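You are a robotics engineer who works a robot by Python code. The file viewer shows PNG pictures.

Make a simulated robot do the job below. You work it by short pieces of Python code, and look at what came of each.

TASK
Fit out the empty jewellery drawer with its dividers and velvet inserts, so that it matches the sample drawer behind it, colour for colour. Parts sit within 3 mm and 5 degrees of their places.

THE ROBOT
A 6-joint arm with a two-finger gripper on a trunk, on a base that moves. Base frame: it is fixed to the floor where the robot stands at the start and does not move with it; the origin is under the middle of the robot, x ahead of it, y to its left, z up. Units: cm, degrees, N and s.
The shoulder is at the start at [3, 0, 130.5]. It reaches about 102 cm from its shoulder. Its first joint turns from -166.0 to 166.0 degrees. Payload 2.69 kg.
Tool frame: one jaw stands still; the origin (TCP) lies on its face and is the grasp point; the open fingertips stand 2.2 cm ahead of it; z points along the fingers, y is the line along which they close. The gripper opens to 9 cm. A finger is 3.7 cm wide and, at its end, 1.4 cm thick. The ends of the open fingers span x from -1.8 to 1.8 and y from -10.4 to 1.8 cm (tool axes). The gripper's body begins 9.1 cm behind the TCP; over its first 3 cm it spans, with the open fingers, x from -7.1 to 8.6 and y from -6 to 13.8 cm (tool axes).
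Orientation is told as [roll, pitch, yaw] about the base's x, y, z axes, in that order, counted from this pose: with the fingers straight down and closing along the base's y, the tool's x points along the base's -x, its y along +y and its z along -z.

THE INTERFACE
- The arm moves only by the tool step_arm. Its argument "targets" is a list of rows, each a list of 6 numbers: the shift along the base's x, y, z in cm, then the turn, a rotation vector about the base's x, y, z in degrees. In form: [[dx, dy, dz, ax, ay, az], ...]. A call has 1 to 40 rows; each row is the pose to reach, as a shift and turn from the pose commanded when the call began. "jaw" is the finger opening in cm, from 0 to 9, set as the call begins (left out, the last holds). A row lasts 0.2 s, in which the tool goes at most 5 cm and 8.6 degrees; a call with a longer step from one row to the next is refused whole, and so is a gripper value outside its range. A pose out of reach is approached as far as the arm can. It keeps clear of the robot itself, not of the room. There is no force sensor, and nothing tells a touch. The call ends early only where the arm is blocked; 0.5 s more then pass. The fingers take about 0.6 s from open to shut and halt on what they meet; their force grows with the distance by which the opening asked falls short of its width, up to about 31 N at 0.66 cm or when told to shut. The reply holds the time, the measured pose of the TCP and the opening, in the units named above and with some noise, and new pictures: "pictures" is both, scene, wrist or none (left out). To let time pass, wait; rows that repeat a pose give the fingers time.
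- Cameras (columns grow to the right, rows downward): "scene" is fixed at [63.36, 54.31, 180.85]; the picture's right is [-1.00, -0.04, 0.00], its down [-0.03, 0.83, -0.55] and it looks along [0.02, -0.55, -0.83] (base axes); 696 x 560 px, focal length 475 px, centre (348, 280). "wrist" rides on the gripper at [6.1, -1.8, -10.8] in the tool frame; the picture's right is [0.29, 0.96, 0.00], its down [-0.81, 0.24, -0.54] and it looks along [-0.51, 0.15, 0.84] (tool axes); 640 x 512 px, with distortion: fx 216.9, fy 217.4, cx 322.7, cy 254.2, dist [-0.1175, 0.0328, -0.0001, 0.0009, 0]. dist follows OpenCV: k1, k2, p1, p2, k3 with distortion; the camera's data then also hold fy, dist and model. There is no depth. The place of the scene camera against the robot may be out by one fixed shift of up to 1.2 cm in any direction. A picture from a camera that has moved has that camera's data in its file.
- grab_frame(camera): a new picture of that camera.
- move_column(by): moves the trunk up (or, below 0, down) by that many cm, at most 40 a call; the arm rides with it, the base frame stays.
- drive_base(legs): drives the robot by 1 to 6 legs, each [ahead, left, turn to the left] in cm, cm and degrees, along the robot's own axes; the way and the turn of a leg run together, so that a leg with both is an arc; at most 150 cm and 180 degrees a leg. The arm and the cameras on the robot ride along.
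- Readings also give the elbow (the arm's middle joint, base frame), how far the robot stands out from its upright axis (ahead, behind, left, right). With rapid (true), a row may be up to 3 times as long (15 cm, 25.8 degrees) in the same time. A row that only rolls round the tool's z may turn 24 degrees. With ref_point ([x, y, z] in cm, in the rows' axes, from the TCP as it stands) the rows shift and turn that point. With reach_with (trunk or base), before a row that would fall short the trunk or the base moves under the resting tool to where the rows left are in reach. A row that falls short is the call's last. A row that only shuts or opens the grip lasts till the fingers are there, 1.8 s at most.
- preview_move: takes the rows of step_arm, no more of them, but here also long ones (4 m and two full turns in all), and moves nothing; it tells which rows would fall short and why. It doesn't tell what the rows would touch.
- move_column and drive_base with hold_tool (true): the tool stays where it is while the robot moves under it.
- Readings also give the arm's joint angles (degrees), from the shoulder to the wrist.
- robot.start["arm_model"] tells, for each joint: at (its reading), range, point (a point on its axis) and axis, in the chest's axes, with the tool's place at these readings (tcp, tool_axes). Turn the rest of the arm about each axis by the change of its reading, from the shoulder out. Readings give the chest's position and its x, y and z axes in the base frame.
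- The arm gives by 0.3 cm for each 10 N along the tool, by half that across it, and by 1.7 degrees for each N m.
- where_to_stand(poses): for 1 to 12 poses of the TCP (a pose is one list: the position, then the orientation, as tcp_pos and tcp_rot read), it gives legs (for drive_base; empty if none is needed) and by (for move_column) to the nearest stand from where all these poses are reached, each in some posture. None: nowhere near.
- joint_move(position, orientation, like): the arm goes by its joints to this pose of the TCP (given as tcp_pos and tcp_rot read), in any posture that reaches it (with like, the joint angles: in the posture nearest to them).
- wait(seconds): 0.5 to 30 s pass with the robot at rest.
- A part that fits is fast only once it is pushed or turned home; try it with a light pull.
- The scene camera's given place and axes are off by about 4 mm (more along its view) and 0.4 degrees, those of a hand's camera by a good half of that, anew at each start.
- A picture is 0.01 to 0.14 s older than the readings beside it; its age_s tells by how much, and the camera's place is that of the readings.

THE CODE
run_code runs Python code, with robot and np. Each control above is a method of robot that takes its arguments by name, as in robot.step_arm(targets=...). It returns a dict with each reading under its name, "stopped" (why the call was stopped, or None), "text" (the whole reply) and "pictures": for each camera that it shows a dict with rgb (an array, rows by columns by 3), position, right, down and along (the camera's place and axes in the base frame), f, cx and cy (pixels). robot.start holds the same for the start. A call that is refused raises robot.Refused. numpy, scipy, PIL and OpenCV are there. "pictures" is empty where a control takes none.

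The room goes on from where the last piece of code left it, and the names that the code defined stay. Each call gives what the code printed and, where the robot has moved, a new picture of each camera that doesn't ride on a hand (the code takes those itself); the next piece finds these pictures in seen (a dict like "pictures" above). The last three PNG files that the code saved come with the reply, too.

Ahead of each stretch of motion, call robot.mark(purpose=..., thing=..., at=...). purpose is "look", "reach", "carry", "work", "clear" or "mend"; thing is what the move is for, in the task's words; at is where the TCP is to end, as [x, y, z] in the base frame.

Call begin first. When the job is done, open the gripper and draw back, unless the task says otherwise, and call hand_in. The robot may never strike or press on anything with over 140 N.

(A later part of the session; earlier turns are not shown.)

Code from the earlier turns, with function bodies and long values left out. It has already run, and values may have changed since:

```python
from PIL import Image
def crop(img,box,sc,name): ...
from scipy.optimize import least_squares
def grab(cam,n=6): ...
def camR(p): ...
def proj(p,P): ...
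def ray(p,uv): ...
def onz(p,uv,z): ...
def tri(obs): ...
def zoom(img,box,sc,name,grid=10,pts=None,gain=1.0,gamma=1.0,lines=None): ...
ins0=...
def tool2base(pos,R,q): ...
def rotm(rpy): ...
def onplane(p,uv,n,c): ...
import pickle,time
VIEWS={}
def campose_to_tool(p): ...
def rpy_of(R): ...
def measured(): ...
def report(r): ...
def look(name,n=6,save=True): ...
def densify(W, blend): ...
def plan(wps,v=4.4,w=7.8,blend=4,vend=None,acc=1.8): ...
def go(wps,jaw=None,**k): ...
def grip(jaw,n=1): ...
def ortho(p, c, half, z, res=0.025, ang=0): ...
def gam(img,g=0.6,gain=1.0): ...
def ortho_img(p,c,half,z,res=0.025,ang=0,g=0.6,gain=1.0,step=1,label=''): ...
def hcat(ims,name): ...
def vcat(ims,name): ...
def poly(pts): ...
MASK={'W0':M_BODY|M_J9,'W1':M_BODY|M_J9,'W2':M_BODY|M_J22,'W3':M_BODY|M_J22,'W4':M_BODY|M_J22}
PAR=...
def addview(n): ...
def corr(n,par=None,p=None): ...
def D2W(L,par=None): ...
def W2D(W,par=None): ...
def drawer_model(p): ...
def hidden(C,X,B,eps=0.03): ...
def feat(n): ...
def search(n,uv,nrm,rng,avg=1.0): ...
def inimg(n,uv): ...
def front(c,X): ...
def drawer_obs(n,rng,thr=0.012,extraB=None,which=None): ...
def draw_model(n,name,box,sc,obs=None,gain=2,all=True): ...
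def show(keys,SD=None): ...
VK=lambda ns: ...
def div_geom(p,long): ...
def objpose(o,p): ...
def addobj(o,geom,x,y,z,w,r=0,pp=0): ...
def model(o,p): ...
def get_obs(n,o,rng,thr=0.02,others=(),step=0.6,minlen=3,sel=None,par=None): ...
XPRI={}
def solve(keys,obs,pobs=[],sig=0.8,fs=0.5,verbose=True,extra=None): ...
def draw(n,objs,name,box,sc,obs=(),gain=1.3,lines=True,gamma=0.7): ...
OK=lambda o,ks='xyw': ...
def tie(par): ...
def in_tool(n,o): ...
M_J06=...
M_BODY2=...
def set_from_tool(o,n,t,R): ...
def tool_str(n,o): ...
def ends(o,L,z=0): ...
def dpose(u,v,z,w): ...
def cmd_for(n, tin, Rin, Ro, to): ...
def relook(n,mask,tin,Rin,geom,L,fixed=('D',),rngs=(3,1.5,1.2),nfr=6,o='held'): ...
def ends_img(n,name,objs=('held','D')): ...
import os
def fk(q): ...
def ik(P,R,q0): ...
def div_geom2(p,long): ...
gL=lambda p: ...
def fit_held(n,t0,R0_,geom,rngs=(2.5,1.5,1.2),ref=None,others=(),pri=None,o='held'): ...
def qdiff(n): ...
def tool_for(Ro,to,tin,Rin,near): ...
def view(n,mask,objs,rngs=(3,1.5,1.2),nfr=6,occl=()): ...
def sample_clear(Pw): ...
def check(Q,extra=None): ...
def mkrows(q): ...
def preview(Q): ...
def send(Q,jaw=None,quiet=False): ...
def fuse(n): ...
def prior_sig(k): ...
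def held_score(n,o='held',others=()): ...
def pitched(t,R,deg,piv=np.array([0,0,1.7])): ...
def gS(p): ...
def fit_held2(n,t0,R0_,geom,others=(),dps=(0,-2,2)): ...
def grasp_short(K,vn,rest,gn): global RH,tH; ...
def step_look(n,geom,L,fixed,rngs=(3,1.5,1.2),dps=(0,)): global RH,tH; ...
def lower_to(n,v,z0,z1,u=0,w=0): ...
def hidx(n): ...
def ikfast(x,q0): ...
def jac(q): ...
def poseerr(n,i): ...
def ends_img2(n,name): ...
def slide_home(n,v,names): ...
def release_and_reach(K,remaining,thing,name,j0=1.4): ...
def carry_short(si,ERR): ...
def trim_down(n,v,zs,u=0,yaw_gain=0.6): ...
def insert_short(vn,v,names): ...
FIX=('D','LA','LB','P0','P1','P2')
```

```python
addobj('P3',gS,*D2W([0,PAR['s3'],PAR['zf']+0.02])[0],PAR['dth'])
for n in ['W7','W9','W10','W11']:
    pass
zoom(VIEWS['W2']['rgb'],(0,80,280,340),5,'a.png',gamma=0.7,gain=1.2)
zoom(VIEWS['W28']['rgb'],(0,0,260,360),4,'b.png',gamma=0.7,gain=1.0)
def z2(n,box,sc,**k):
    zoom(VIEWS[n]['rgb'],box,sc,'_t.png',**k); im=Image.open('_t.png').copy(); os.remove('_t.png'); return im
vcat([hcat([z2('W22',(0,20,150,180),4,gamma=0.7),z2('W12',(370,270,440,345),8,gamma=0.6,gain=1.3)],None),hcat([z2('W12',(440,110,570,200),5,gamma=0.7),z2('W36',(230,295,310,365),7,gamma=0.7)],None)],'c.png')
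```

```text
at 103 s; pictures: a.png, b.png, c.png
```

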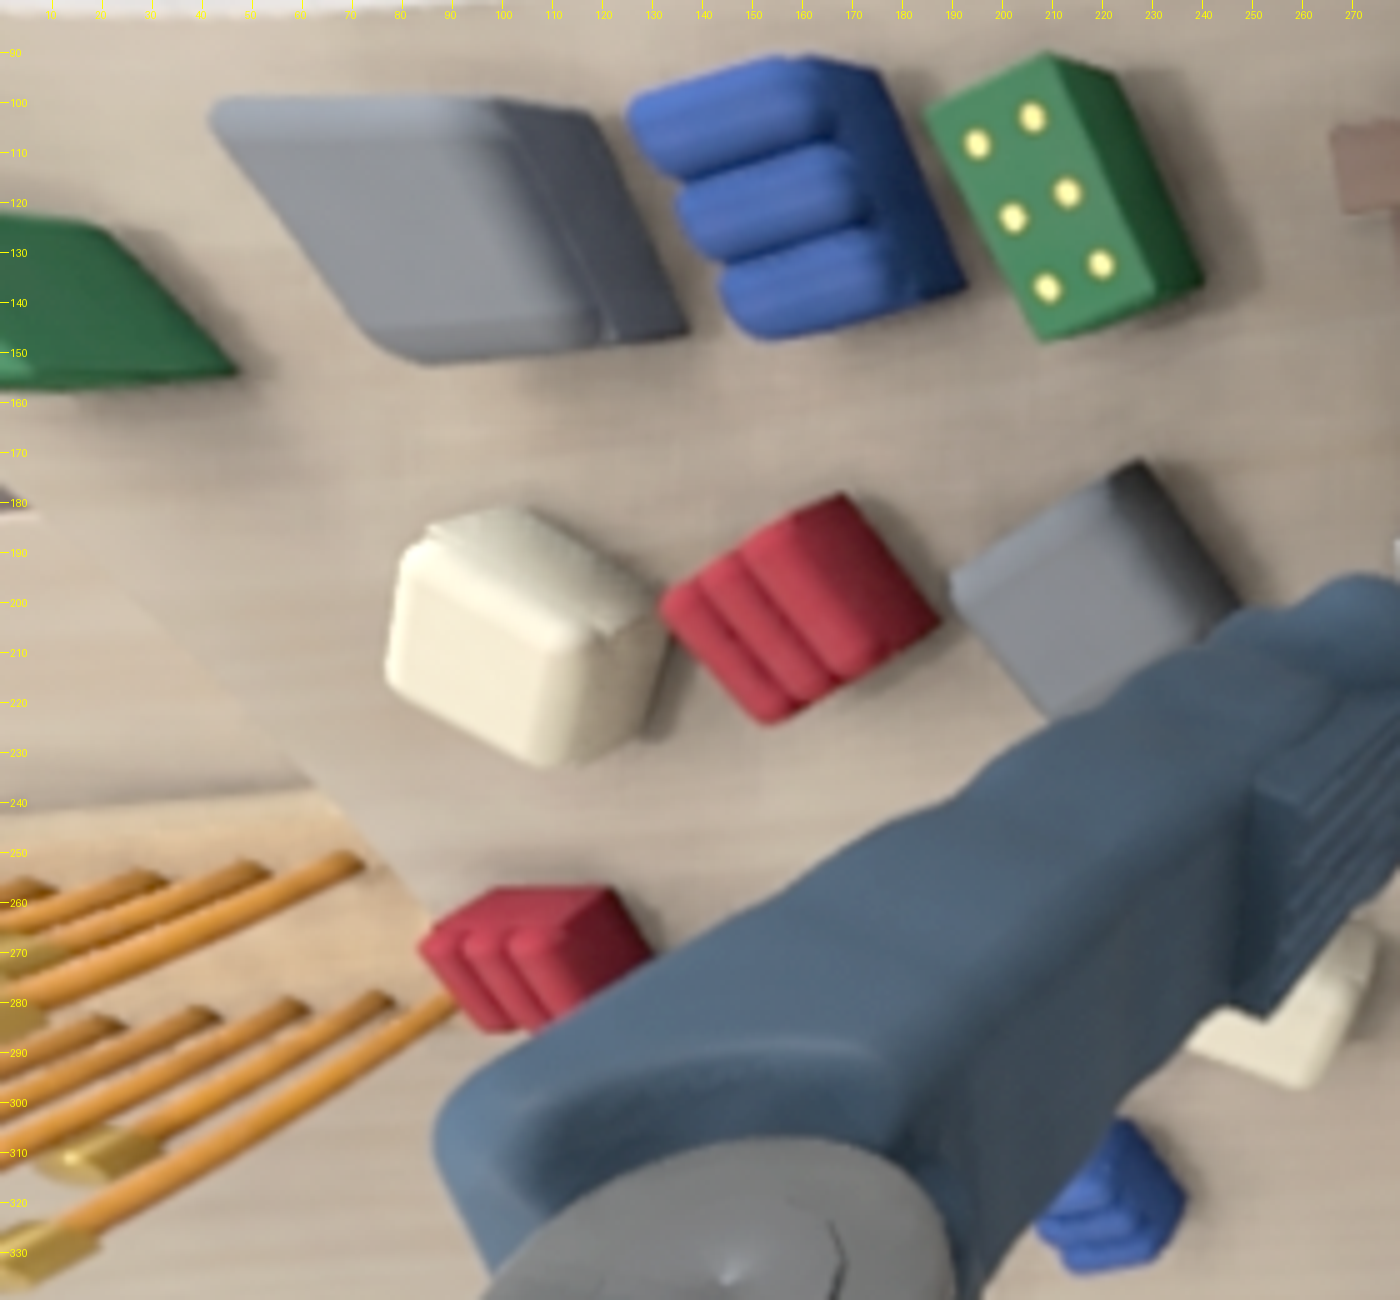

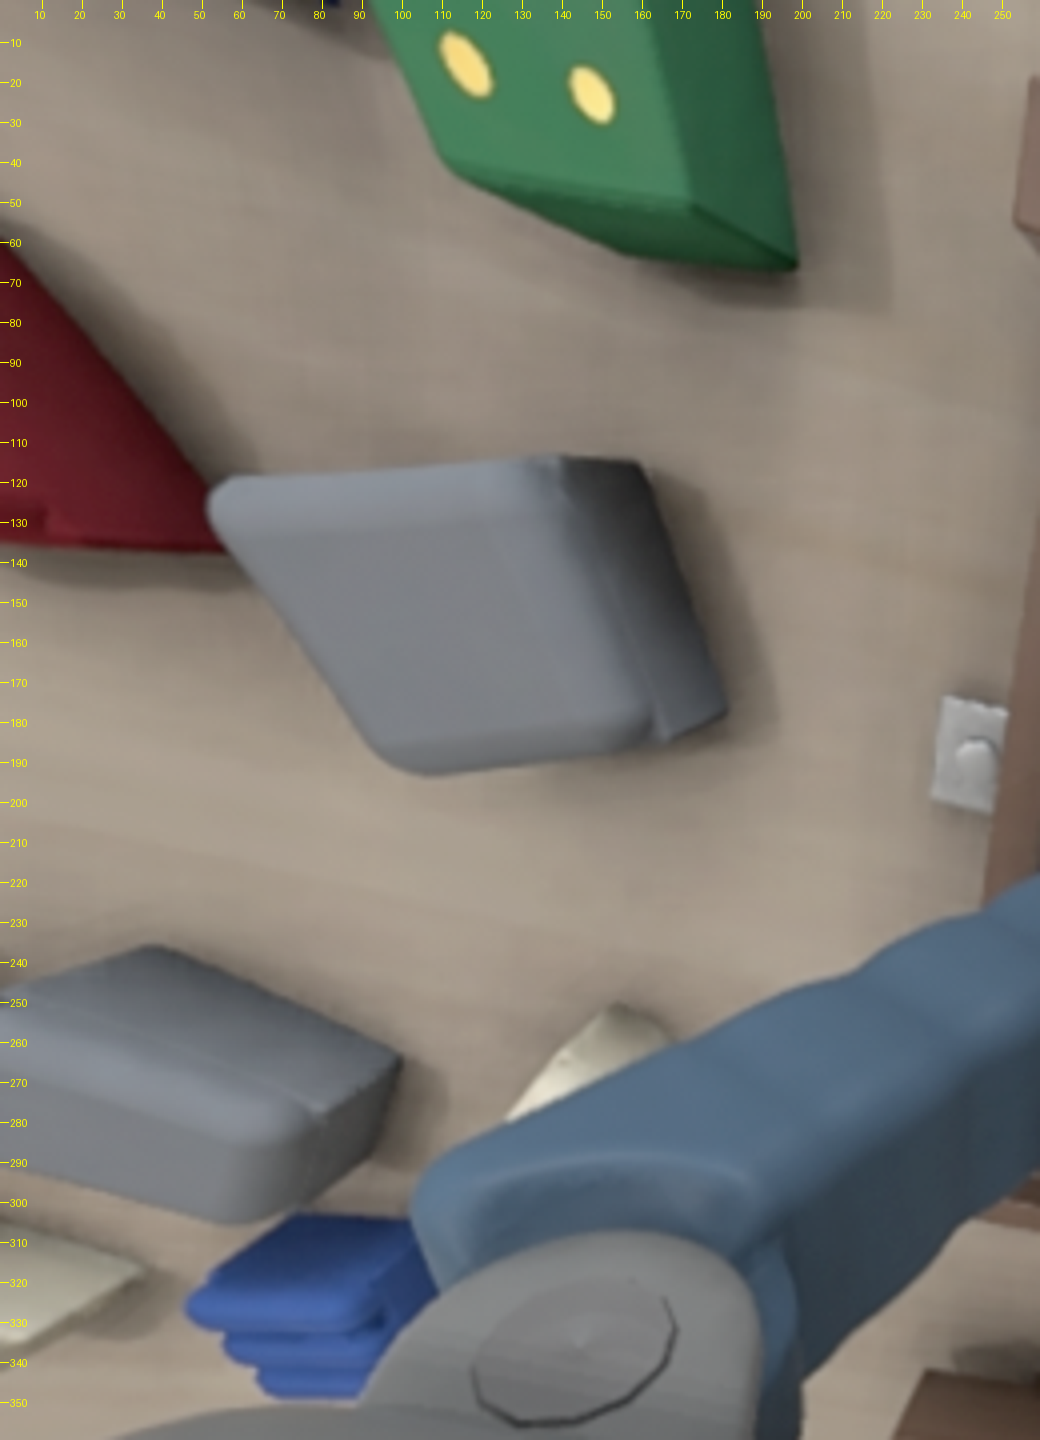

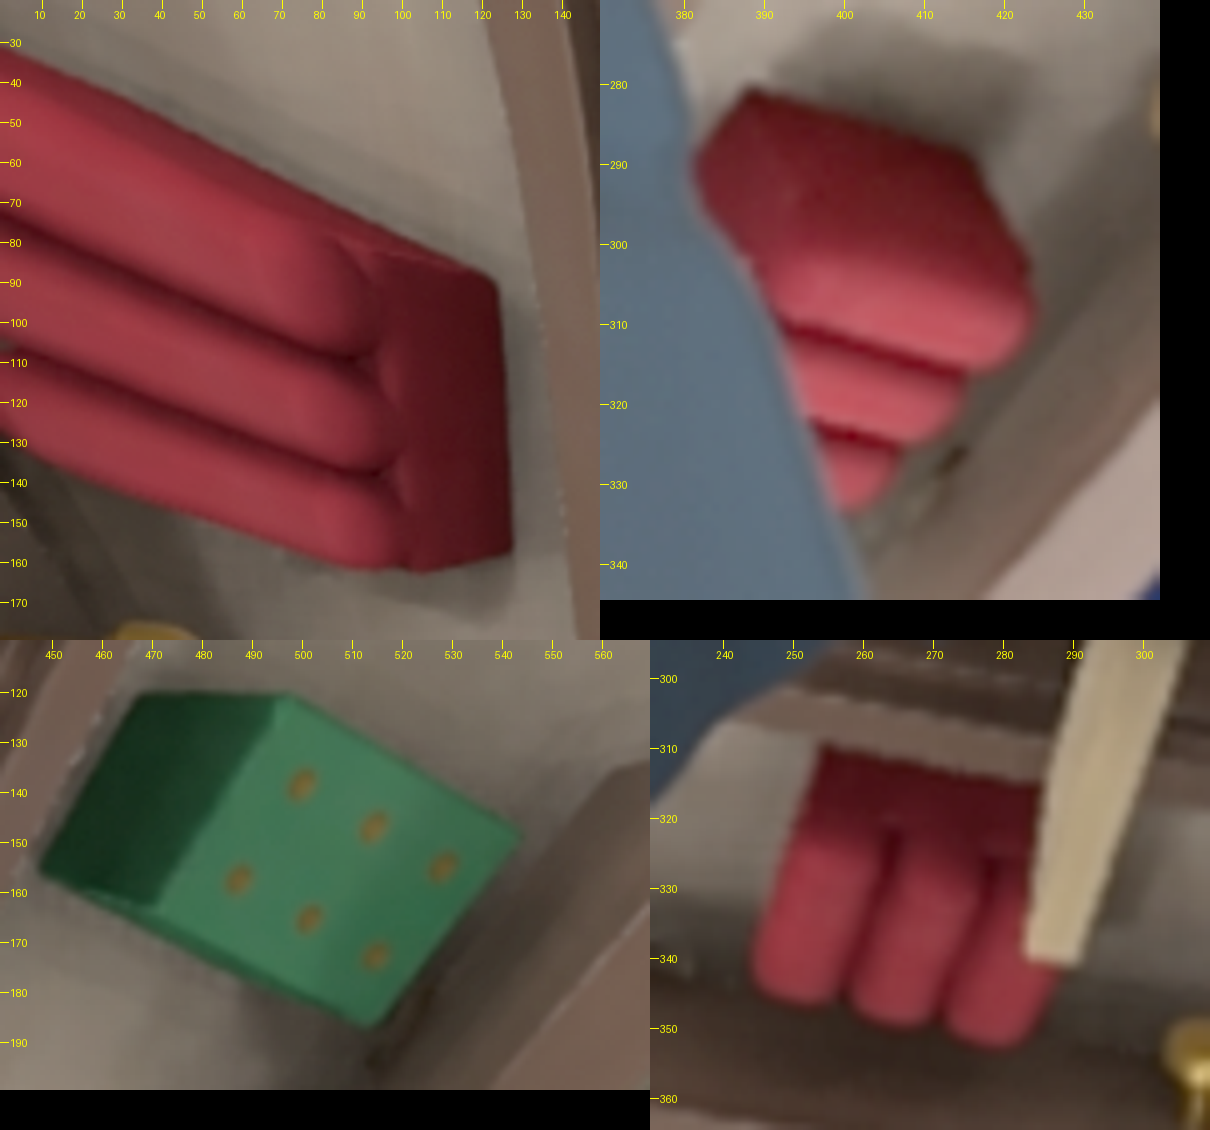

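```python
from scipy.spatial import ConvexHull
PAR.update(gL=5.0,gW=3.2,gH=3.7,gr=0.2, rL=5.0,rW=4.4,rHb=2.7,rH=3.7,rr=0.8,ri=0.02, pL=5.0,pW=5.6,pHb=2.6,pH=3.7,pr=0.8,pi=0.05)
_d=np.array([[np.cos(e)*np.cos(a),np.cos(e)*np.sin(a),np.sin(e)] for e in np.radians([0,18,36,54,72]) for a in np.radians(np.linspace(0,90,6))]+[[0,0,1]])
SG=[(1,1),(1,-1),(-1,1),(-1,-1)]
def ins_pts(k,p):
    L,W,H,r=p[k+'L']/2,p[k+'W']/2,p[k+'H'],p[k+'r']; Hb=p.get(k+'Hb',H-r); i=p.get(k+'i',0)
    P=[[sx*L,sy*W,z] for sx,sy in SG for z in(0,Hb)]
    for sx,sy in SG: P+=list((np.array([L-i-r,W-i-r,H-r])+r*_d)*[sx,sy,1])
    return np.array(P)
KIND={}
def addins(o,k,x,y,w):
    KIND[o]=k; addobj(o,lambda p,k=k:(np.zeros((0,2,3)),np.array([(-p[k+'L']/2,p[k+'L']/2,-p[k+'W']/2,p[k+'W']/2,0,p[k+'H'])])),x,y,PAR['zt'],w)
def npts(c,X):
    q=(X-c['position'])@camR(c).T; return q[:,:2]/q[:,2:3],q[:,2]/np.linalg.norm(q,axis=1)
def n2px(c,xy):
    return proj(c,c['position']+np.c_[xy,np.ones(len(xy))]@camR(c))
def px2n(c,uv):
    d=ray(c,uv)@camR(c).T; return d[:,:2]/d[:,2:3]
def sil(c,o,par=None,step=2.0):
    par=par or PAR; R,t=objpose(o,par); X=ins_pts(KIND[o],par)@R.T+t; xy,cz=npts(c,X)
    if cz.min()<0.33: return None
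    h=ConvexHull(xy).vertices; A=xy[h]; B=np.roll(A,-1,0); XA=X[h]; XB=np.roll(XA,-1,0)
    ln=np.linalg.norm(n2px(c,B)-n2px(c,A),axis=1); S=np.r_[0,np.cumsum(ln)]
    s=np.arange(step/2,S[-1],step); i=np.searchsorted(S,s)-1; f=((s-S[i])/ln[i])[:,None]
    P=A[i]+(B[i]-A[i])*f; T=(B-A)[i]; T/=np.linalg.norm(T,axis=1,keepdims=True); N=np.stack([T[:,1],-T[:,0]],1)
    return P,N,XA[i]+(XB[i]-XA[i])*f
def sil_obs(n,o,rng,others=(),thr=0.03,step=2.0):
    c=corr(n); s=sil(c,o,step=step)
    if s is None: return None
    P,N,X=s; uv=n2px(c,P); T=np.stack([-N[:,1],N[:,0]],1); tp=n2px(c,P+T*1e-3)-uv; tp/=np.linalg.norm(tp,axis=1,keepdims=True); nrm=np.stack([tp[:,1],-tp[:,0]],1)
    sc=((n2px(c,P+N*1e-3)-uv)*nrm).sum(1)/1e-3
    ok=inimg(n,uv)
    for o2 in others:
        if o2==o: continue
        _,B2,R2,t2=model(o2,PAR); ok&=~hidden((c['position']-t2)@R2,(X-t2)@R2,B2,-0.08)
    if ok.sum()<5: return None
    uv,nrm,N,sc=uv[ok],nrm[ok],N[ok],sc[ok]
    off,g=search(n,uv,nrm,rng); ok=g>thr
    if ok.sum()<5: return None
    uv=(uv+nrm*off[:,None])[ok]
    return dict(n=n,o=o,sil=True,uv=uv,N=N[ok],d=(px2n(c,uv)*N[ok]).sum(1),sc=sc[ok],g=g[ok],tot=len(ok))
def one(o,par,cs,ms):
    if o['n'] not in cs: cs[o['n']]=corr(o['n'],par)
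    on=o.get('o','D')
    if o.get('sil'):
        if on not in ms: R,t=objpose(on,par); ms[on]=ins_pts(KIND[on],par)@R.T+t
        xy,_=npts(cs[o['n']],ms[on]); return ((o['N']@xy.T).max(1)-o['d'])*o['sc']
    if on not in ms: ms[on]=model(on,par)
    E,_,R,t=ms[on]; X=E[o['ei'],0]+(E[o['ei'],1]-E[o['ei'],0])*o['tt'][:,None]
    return ((proj(cs[o['n']],X@R.T+t)-o['uv'])*o['nrm']).sum(1)
def solve(keys,obs,pobs=[],sig=0.8,fs=0.5,verbose=True,extra=None):
    obs=[o for o in obs if o is not None]
    x0=np.array([PAR[k] for k in keys]); ps=np.array([prior_sig(k) or (XPRI[k][1] if k in XPRI else 2.0) for k in keys]); pm=np.array([0 if prior_sig(k) else (XPRI[k][0] if k in XPRI else PAR[k]) for k in keys])
    def raw(x):
        par=dict(PAR); par.update(zip(keys,x)); cs={};ms={}
        out=[one(o,par,cs,ms) for o in obs]; ex=[]
        for n,f,uv,s in pobs:
            if n not in cs: cs[n]=corr(n,par)
            ex.append(((proj(cs[n],f(par))-uv)/s).ravel())
        if extra: ex.append(np.atleast_1d(extra(par)))
        ex.append((x-pm)/ps)
        return out,np.concatenate(ex)
    x=x0.copy()
    for it in range(3):
        o0,e0=raw(x); r0=np.concatenate(o0+[e0]); ne=len(r0)-len(e0); J=np.zeros((len(r0),len(x)))
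        for i in range(len(x)):
            hh=0.5 if (keys[i][-1] in 'wrp' and keys[i][:-1] in KIND) else 1e-3
            xx=x.copy(); xx[i]+=hh; o1,e1=raw(xx)
            if hh>0.1:
                xx[i]-=2*hh; o2,e2=raw(xx); J[:,i]=(np.concatenate(o1+[e1])-np.concatenate(o2+[e2]))/(2*hh)
            else: J[:,i]=(np.concatenate(o1+[e1])-r0)/hh
        dx=np.zeros(len(x))
        for k in range(12):
            r=r0+J@dx; w=np.ones(len(r)); f=fs*(3 if (k<3 and it==0) else 1); w[:ne]=1/(1+(r[:ne]/f)**2)/sig**2
            A=J.T@(J*w[:,None]); dx=-np.linalg.solve(A,J.T@(w*r0))
        x=x+dx
        if np.abs(dx).max()<0.05: break
    PAR.update(zip(keys,map(float,x))); SD=dict(zip(keys,np.sqrt(np.diag(np.linalg.inv(A)))))
    if verbose: print({o['n']+o.get('o','D'):(len(r),round(float(np.median(np.abs(r))),2)) for o,r in zip(obs,raw(x)[0])})
    return SD
def draw_ins(n,objs,name,box,sc,obs=(),gamma=0.7,gain=1.2):
    c=corr(n); L=[]
    for o in objs:
        s=sil(c,o,step=1.0)
        if s is not None: uv=n2px(c,s[0]); L.append(np.vstack([uv,uv[:1]]))
    P=[o['uv'] for o in obs if o is not None and o['n']==n]
    zoom(VIEWS[n]['rgb'],box,sc,name,gamma=gamma,gain=gain,lines=L,pts=np.vstack(P) if P else None,grid=20)
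Sc=corr('S0')
w0={'green1':88,'green2':7,'green3':-2,'red1':88,'red2':109,'red3':88,'blue1':-27,'blue2':10,'blue3':0,'cream1':45,'cream2':45,'cream3':45,'grey1':55,'grey2':0,'grey3':20}
for k,v in ins0.items():
    P=onz(Sc,v,88.1)[0]; addins(k,'g' if 'green' in k else 'r' if k[:3] in('red','blu') else 'p',P[0],P[1],w0[k])
INS=list(ins0)
draw_ins('S0',INS,'a.png',(275,115,440,335),5); draw_ins('W2',INS,'b.png',(0,80,280,340),4)
```

```text
at 103 s; pictures: a.png, b.png
```

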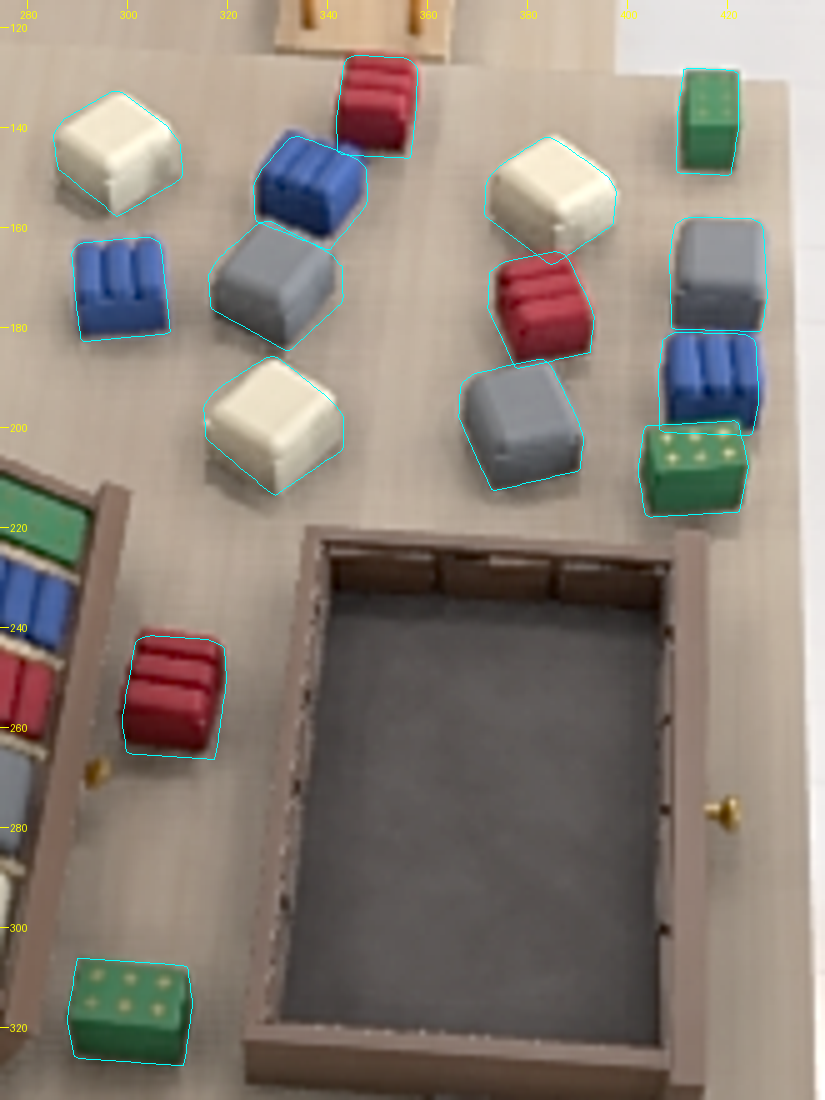

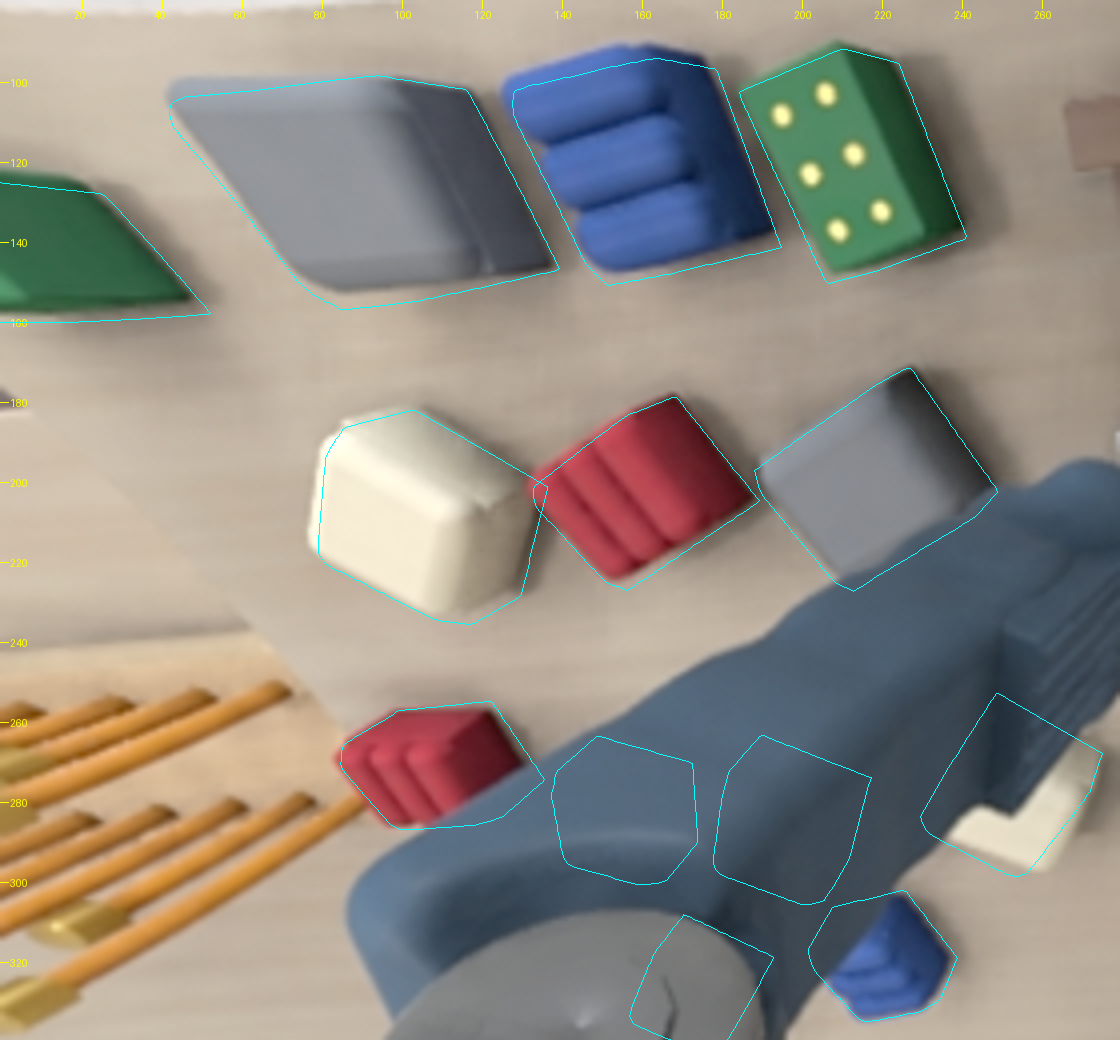

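```python
M_HELD=poly([(378,25),(402,35),(282,392),(262,388)])
for n in ['W8','W12','W18','W22','W28','W33','W36','W40','W43']: MASK[n]=M_BODY2|M_J06|M_HELD
IV=['S0','W0','W1','W2','W3','W4','W8','W12','W22','W28','W33','W36','W43']
ALL=INS+['D']
def near_objs(o):
    return [o2 for o2 in INS if o2!=o and np.hypot(PAR[o+'x']-PAR[o2+'x'],PAR[o+'y']-PAR[o2+'y'])<16]+['D']
def ins_obs(o,rng,views=None): return [x for x in (sil_obs(n,o,rng*(0.7 if n in('S0','W0') else 1),others=near_objs(o)) for n in (views or IV)) if x]
def score(obs): return sum(np.exp(-0.5*(one(o,PAR,{},{})/0.5)**2).sum() for o in obs)
def fit_ins(o,views=None,rngs=(4,3,2,1.5)):
    XPRI[o+'w']=(PAR[o+'w'],15)
    for rng in rngs:
        ob=ins_obs(o,rng,views); SD=solve(OK(o,'xyw'),ob,verbose=False)
    XPRI.pop(o+'w')
    return score(ob),ob,SD
PAR.update(gL=4.85,gW=3.05,rL=4.85,rW=4.25,pL=4.85,pW=5.45)
t0=time.time()
for o in INS:
    res=[]; p0={k:PAR[k] for k in OK(o,'xyw')}
    for dw in ((0,90) if KIND[o]=='p' else (0,)):
        PAR.update(p0); PAR[o+'w']+=dw; s,ob,SD=fit_ins(o); res.append((s,{k:PAR[k] for k in p0}))
    res.sort(key=lambda r:-r[0]); PAR.update(res[0][1]); print(o,[(round(s),np.round(list(d.values()),2)) for s,d in res])
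print(time.time()-t0)
SHK=['gL','gW','gH','gr','rL','rW','rHb','rH','rr','pL','pW','pHb','pH','pr','pi']
for o in INS: XPRI[o+'w']=(PAR[o+'w'],15)
for rng in(2,1.5):
    ob=[x for o in INS for x in ins_obs(o,rng)]
    SD=solve(SHK+[k for o in INS for k in OK(o,'xyw')]+VK(['W0']),ob,verbose=False); show(SHK,SD)
XPRI.clear()
for o in INS: show(OK(o,'xyw'),SD)
print(time.time()-t0)
draw_ins('S0',INS,'a.png',(275,115,440,335),5); draw_ins('W2',INS,'b.png',(0,80,280,340),4); draw_ins('W28',INS,'c.png',(0,0,260,360),3)
```

```text
cream1 [(74, array([ 83.08, -54.35,  45.88])), (73, array([ 83.04, -54.37, 134.75]))]
red1 [(106, array([ 67.97, -59.52,  85.22]))]
green1 [(169, array([ 48.12, -58.64,  90.53]))]
blue1 [(86, array([ 71.57, -52.21, -24.34]))]
cream2 [(130, array([ 57.32, -51.83,  44.59])), (86, array([ 57.68, -51.88, 136.73]))]
blue2 [(233, array([ 81.7 , -43.4 ,   8.86]))]
grey1 [(287, array([ 73.18, -44.2 , 154.95])), (66, array([ 73.25, -44.03,  62.89]))]
red2 [(134, array([ 57.97, -42.84, 108.32]))]
grey2 [(200, array([ 47.95, -45.92,  -3.61])), (131, array([ 48.14, -46.23,  86.5 ]))]
blue3 [(154, array([ 48.69, -37.54,   3.85]))]
cream3 [(207, array([ 72.32, -33.39, 140.23])), (172, array([ 72.46, -33.78,  53.65]))]
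grey3 [(415, array([ 59.08, -33.99,  20.66])), (209, array([ 59.05, -34.18, 102.67]))]
green2 [(268, array([ 49.98, -31.02,   9.33]))]
red3 [(154, array([ 76.12, -15.27,  87.37]))]
green3 [(488, array([76.37,  2.92, -6.52]))]
11.206369876861572
gL=4.865(0.01) gW=3.077(0.01) gH=3.597(0.03) gr=0.061(0.05) rL=4.830(0.01) rW=4.219(0.02) rHb=2.913(0.03) rH=3.651(0.03) rr=0.603(0.05) pL=4.867(0.01) pW=5.508(0.01) pHb=2.545(1.94) pH=3.762(0.02) pr=0.943(0.03) pi=-0.007(0.01)
gL=4.799(0.02) gW=3.027(0.02) gH=3.526(0.02) gr=-0.040(0.01) rL=4.837(0.01) rW=4.223(0.02) rHb=2.931(0.03) rH=3.628(0.03) rr=0.547(0.05) pL=4.868(0.01) pW=5.509(0.01) pHb=2.813(0.02) pH=3.744(0.04) pr=0.973(0.08) pi=-0.046(0.01)
cream1x=83.038(0.04) cream1y=-54.300(0.04) cream1w=44.770(0.57)
red1x=67.958(0.03) red1y=-59.489(0.03) red1w=80.913(0.58)
green1x=48.141(0.01) green1y=-58.619(0.02) green1w=90.247(0.43)
blue1x=71.558(0.04) blue1y=-52.207(0.03) blue1w=-24.023(0.79)
cream2x=57.347(0.02) cream2y=-51.811(0.02) cream2w=44.495(0.42)
blue2x=81.672(0.02) blue2y=-43.361(0.02) blue2w=8.868(0.45)
grey1x=73.160(0.01) grey1y=-44.178(0.02) grey1w=153.697(0.26)
red2x=58.003(0.01) red2y=-42.787(0.02) red2w=109.727(0.44)
grey2x=47.948(0.01) grey2y=-45.888(0.02) grey2w=-3.528(0.35)
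blue3x=48.703(0.01) blue3y=-37.505(0.02) blue3w=3.380(0.58)
cream3x=72.385(0.01) cream3y=-33.297(0.01) cream3w=143.858(0.24)
grey3x=59.069(0.00) grey3y=-33.999(0.01) grey3w=19.855(0.11)
green2x=49.954(0.01) green2y=-31.018(0.01) green2w=10.144(0.24)
red3x=76.101(0.01) red3y=-15.339(0.01) red3w=86.321(0.29)
green3x=76.350(0.01) green3y=2.913(0.01) green3w=-5.042(0.14)
22.6342990398407
at 103 s; pictures: a.png, b.png, c.png
```

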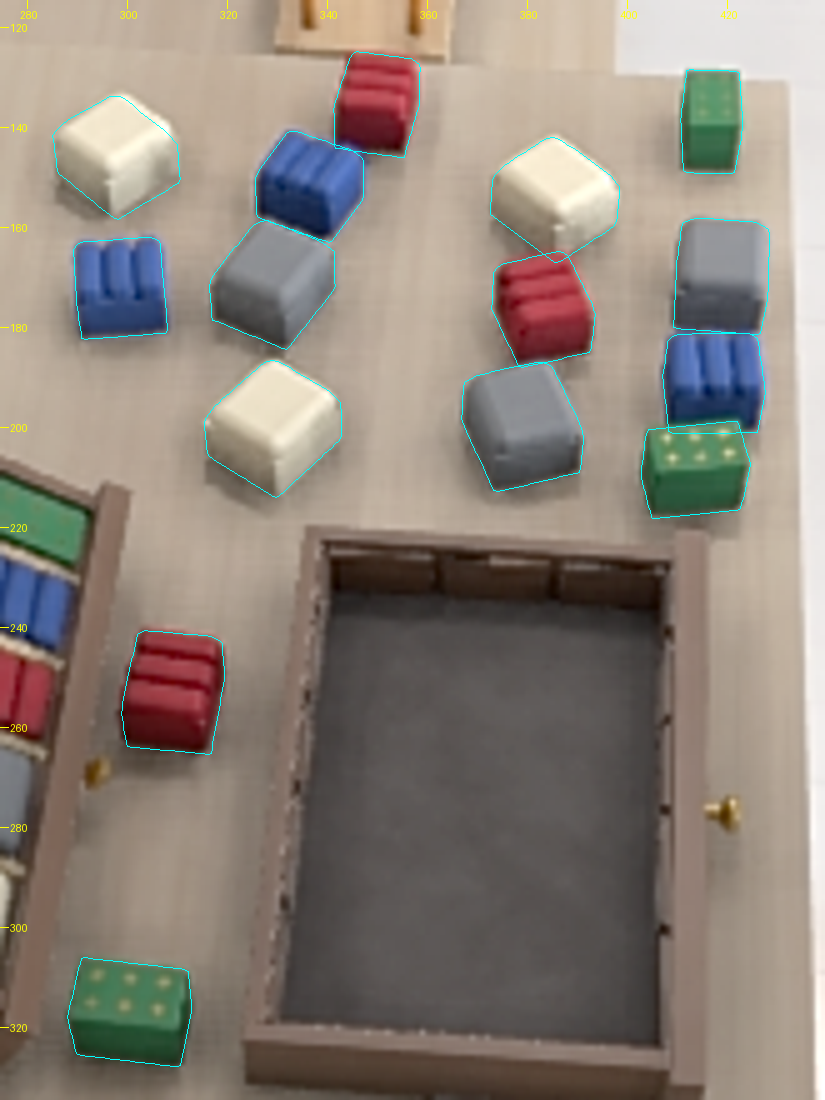

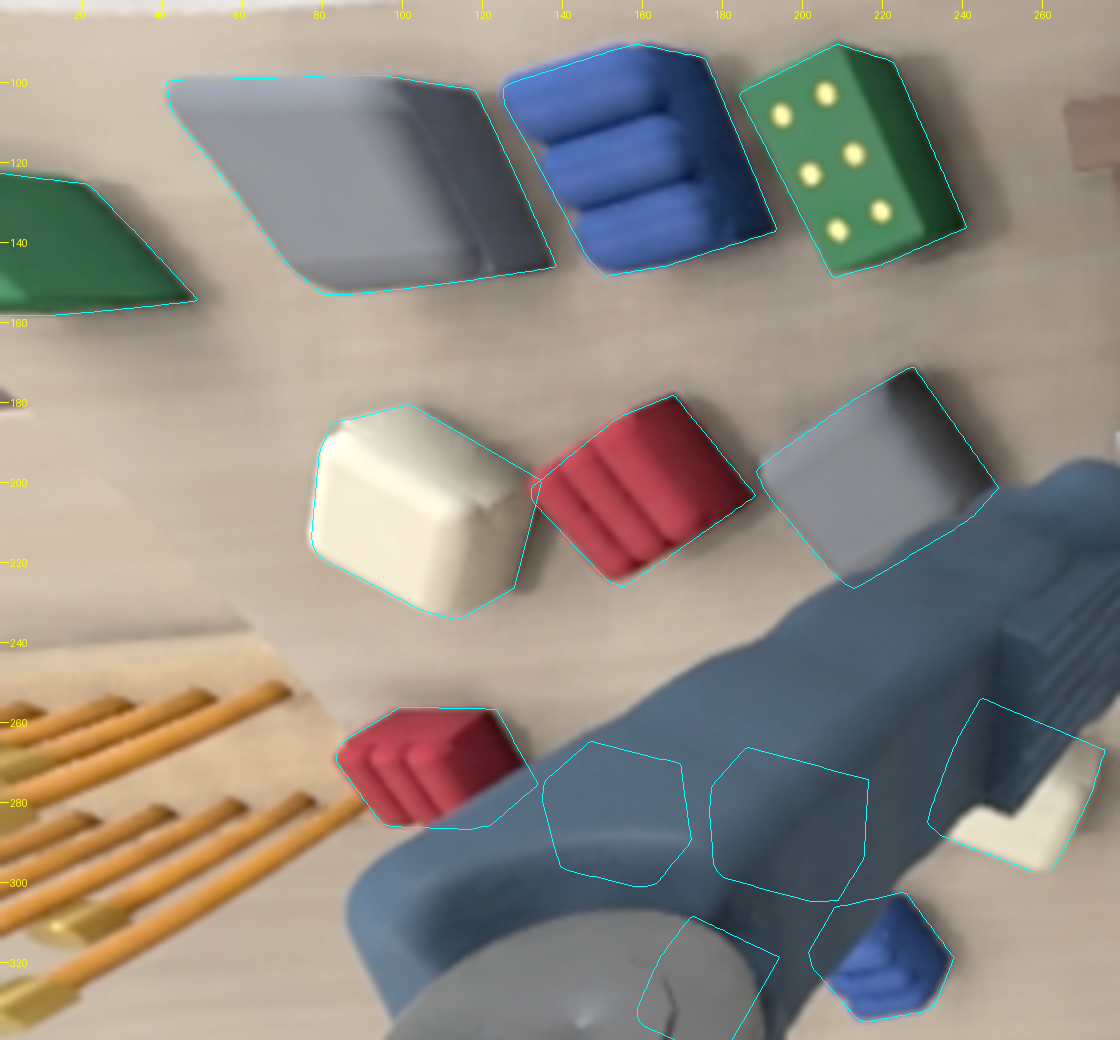

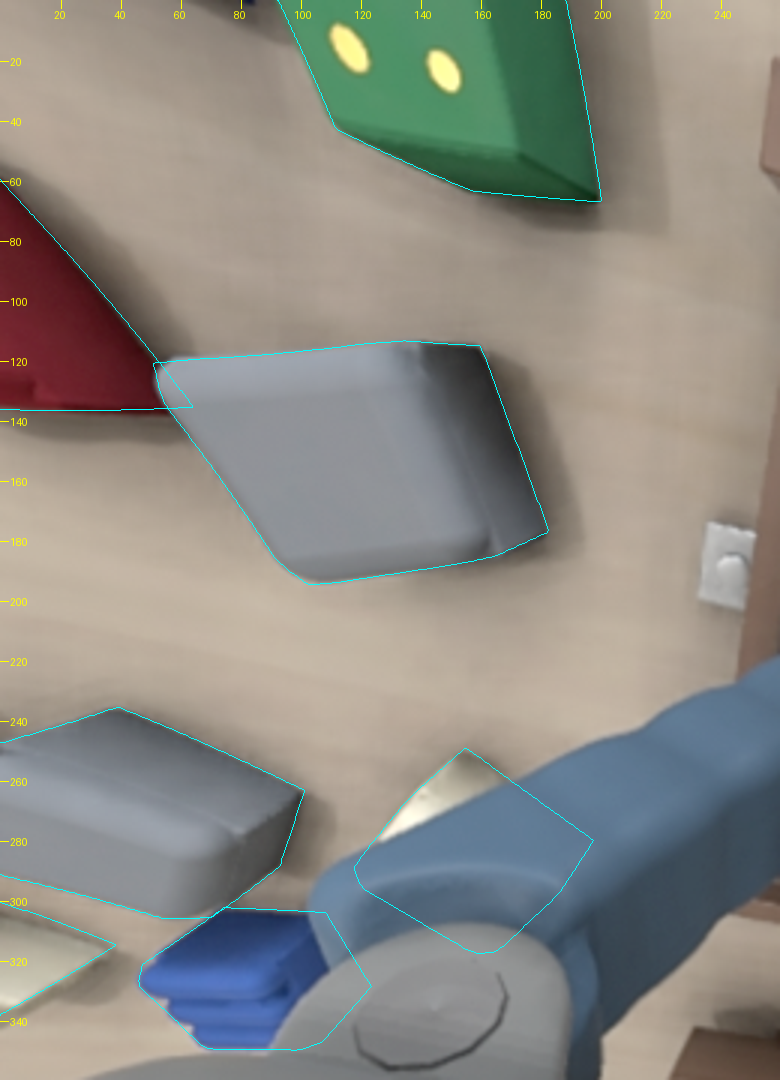

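```python
hcat([z2('W1',(60,160,200,330),5,gamma=0.6,gain=1.5),z2('W26',(180,180,340,330),5,gamma=0.6,gain=1.3)],'a.png')
hcat([z2('W20',(180,180,340,330),5,gamma=0.6,gain=1.3),z2('W54',(200,180,340,330),5,gamma=0.6,gain=1.3)],'b.png')
Sn=grab('scene',10); VIEWS['S2']=Sn
z2('S2',(325,215,425,340),8,gamma=0.6,gain=1.3).save('c.png')
```

```text
at 103 s; pictures: a.png, b.png, c.png
```

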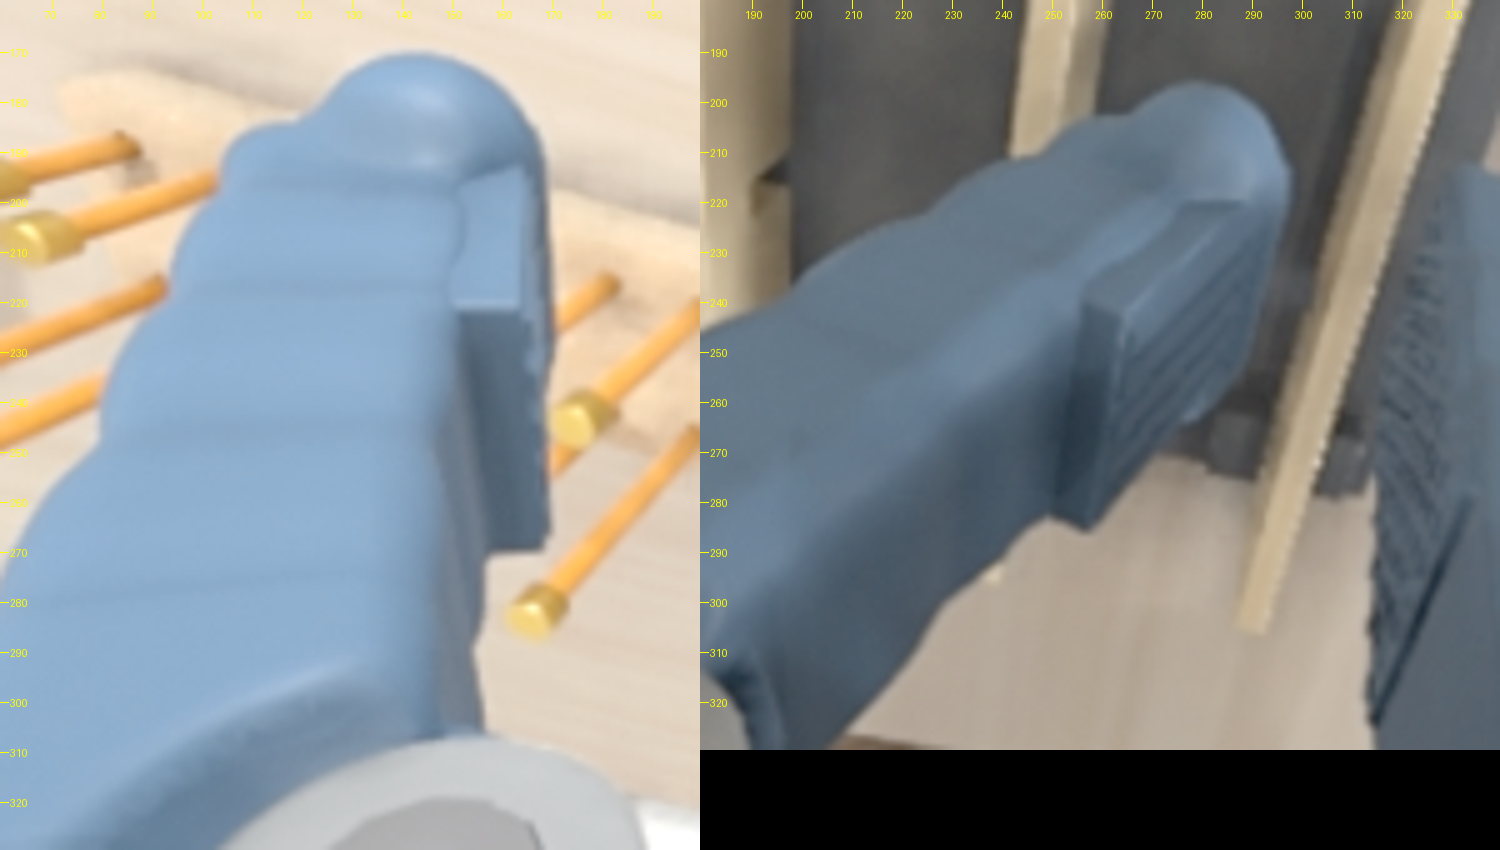

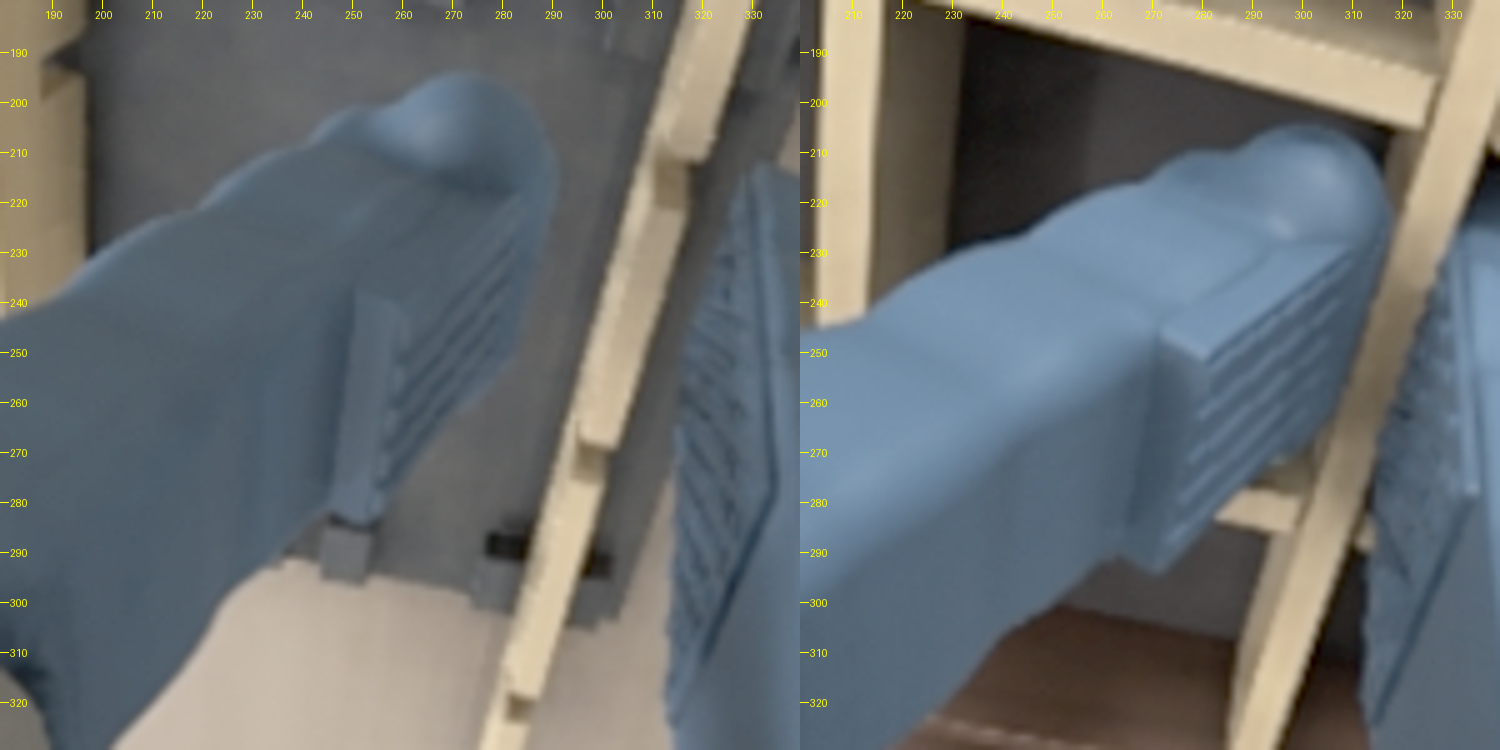

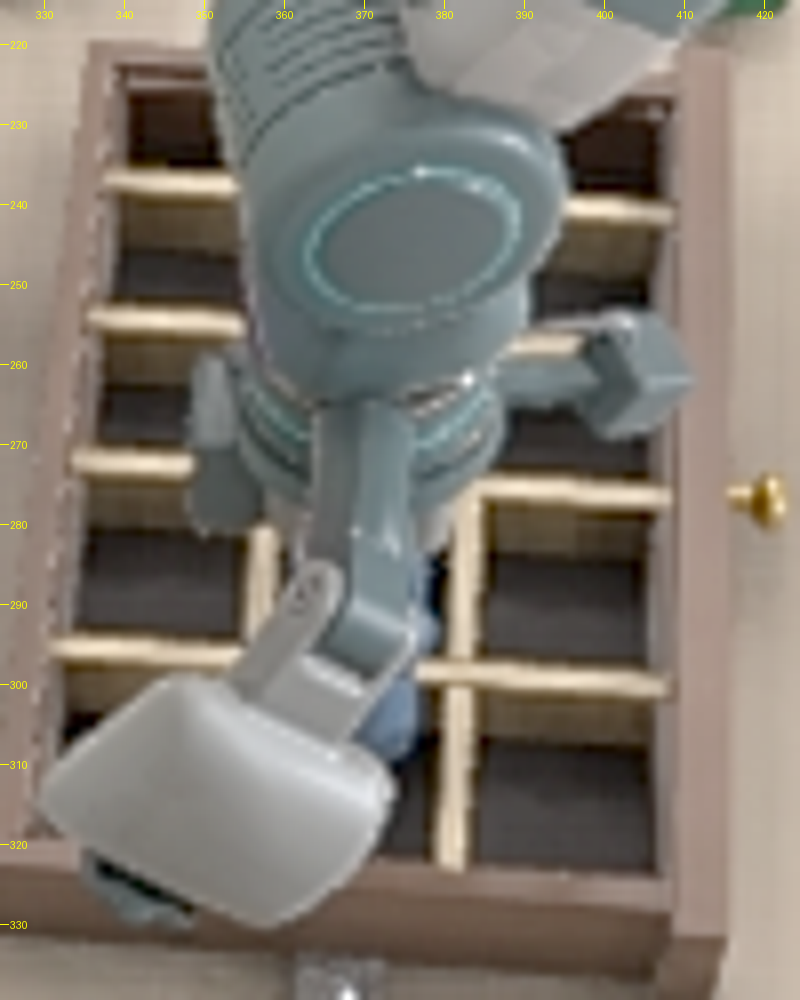

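```python
C=corr('W54'); CT=dict(C); CT['position']=(C['position']-C['toolP'])@C['toolR']; CT['right'],CT['down'],CT['along']=camR(C)@C['toolR']
print(CT['position'])
ops=[9.02,2.23,1.81,0.61]
A_=np.array([(163.3,221),(259.5,241),(264.5,243.3),(280.3,251.5)]);B_=np.array([(168,270),(254.5,284),(257.5,286),(270.7,294.3)]);C_=np.array([(163.5,192.5),(283,217.5),(288,220),(309,228.7)]);S_=np.array([(144,192),(272,212),(279.3,214),(299.5,222)]);SR=np.array([23,18.5,18.3,17.7])
def rotyz(P,h,a):
    c,s=np.cos(a),np.sin(a); y,z=P[1]-h[0],P[2]-h[1]; return np.array([P[0],h[0]+c*y-s*z,h[1]+s*y+c*z])
def f(x):
    h=x[:2]; ang=np.r_[x[2:5],0]; a,yA,zA,yC,zC,xs,ys,zs,rs=x[5:]; out=[]
    for i in range(4):
        for P,uv,w in(((a,yA,zA),A_[i],1),((-a,yA,zA),B_[i],1),((a,yC,zC),C_[i],1),((xs,ys,zs),S_[i],0.5)):
            out+=list((proj(CT,rotyz(P,h,ang[i]))[0]-uv)*w)
        S=rotyz((xs,ys,zs),h,ang[i]); out.append((S[1]+rs+ops[i])/0.1)
        if i>0: out.append((np.linalg.norm(proj(CT,S+[0,rs,0])-proj(CT,S))-SR[i]))
    return np.array(out)
s=least_squares(f,[-4,-8,0.9,0.15,0.12,1.3,-2,-2,-1,0.5,1,-1.5,1,0.9]); print(s.x,np.abs(s.fun).max()); JX=s.x
def jaw_geom(op):
    h=JX[:2]; S0_=np.array([0,JX[11],JX[12]]); rs=JX[13]
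    a=least_squares(lambda a:rotyz(S0_,h,a[0])[1]+rs+op,[0.3]).x[0]
    return rotyz(S0_,h,a),rotyz((0,JX[6],JX[7]),h,a),rotyz((0,JX[8],JX[9]),h,a),np.degrees(a)
for op in(0.6,3.05,4.25,4.85,5.5,6.5,7.5,9): print(op,*jaw_geom(op))
print('fixed pad',onplane(CT,[(329,215),(334,278),(315,253),(313,324),(331,212.5)],[0,1,0],0))
```

```text
[  6.59  -1.84 -10.91]
[-4.74 -7.98  0.93  0.19  0.14  1.32 -2.19 -2.79 -1.08  0.16  1.13 -1.66  1.05  1.1 ] 1.261055519727364
0.6 [ 0.   -1.7   1.07] [ 0.   -2.22 -2.78] [ 0.   -1.12  0.18] 0.30395839394071594
3.05 [ 0.   -4.15  1.55] [ 0.   -3.65 -2.3 ] [ 0.   -3.36  0.84] 15.327146790015377
4.25 [ 0.   -5.35  1.55] [ 0.   -4.38 -2.21] [ 0.   -4.48  0.95] 22.532788655998843
4.85 [ 0.   -5.95  1.49] [ 0.   -4.74 -2.2 ] [ 0.   -5.04  0.95] 26.150264472301256
5.5 [ 0.   -6.6   1.38] [ 0.   -5.14 -2.21] [ 0.   -5.66  0.9 ] 30.10289989127337
6.5 [ 0.   -7.6   1.13] [ 0.   -5.76 -2.29] [ 0.   -6.61  0.75] 36.299160864624994
7.5 [ 0.   -8.6   0.75] [ 0.   -6.39 -2.43] [ 0.   -7.57  0.49] 42.71434925592863
9 [  0.   -10.1   -0.08] [ 0.   -7.36 -2.82] [ 0.   -9.04 -0.15] 53.0185037355971
fixed pad [[ 1.83  0.    1.78]
 [ 1.95  0.   -4.62]
 [-1.42  0.    2.31]
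 [-0.99  0.   -4.4 ]
 [ 2.19  0.    1.32]]
at 103 s; pictures: none, as the robot has not moved
```

```python
hcat([z2('S0',(320,20,380,135),8,gamma=0.8),z2('W1',(0,160,230,300),4,gamma=0.8)],'a.png')
Sc=corr('S0')
print('knob',tri([(Sc,(293.5,269)),(corr('W12'),(446,281)),(corr('W2'),(398.5,297.5)),(corr('W22'),(43,188))]))
z2('W12',(360,120,640,400),4,gamma=0.7).save('b.png')
```

```text
knob (array([79.27, -9.61, 87.16]), [array([0.16, 0.06]), array([ 0.06, -0.25]), array([ 0.1 , -0.52]), array([-3.66, -0.95])])
at 103 s; pictures: a.png, b.png
```

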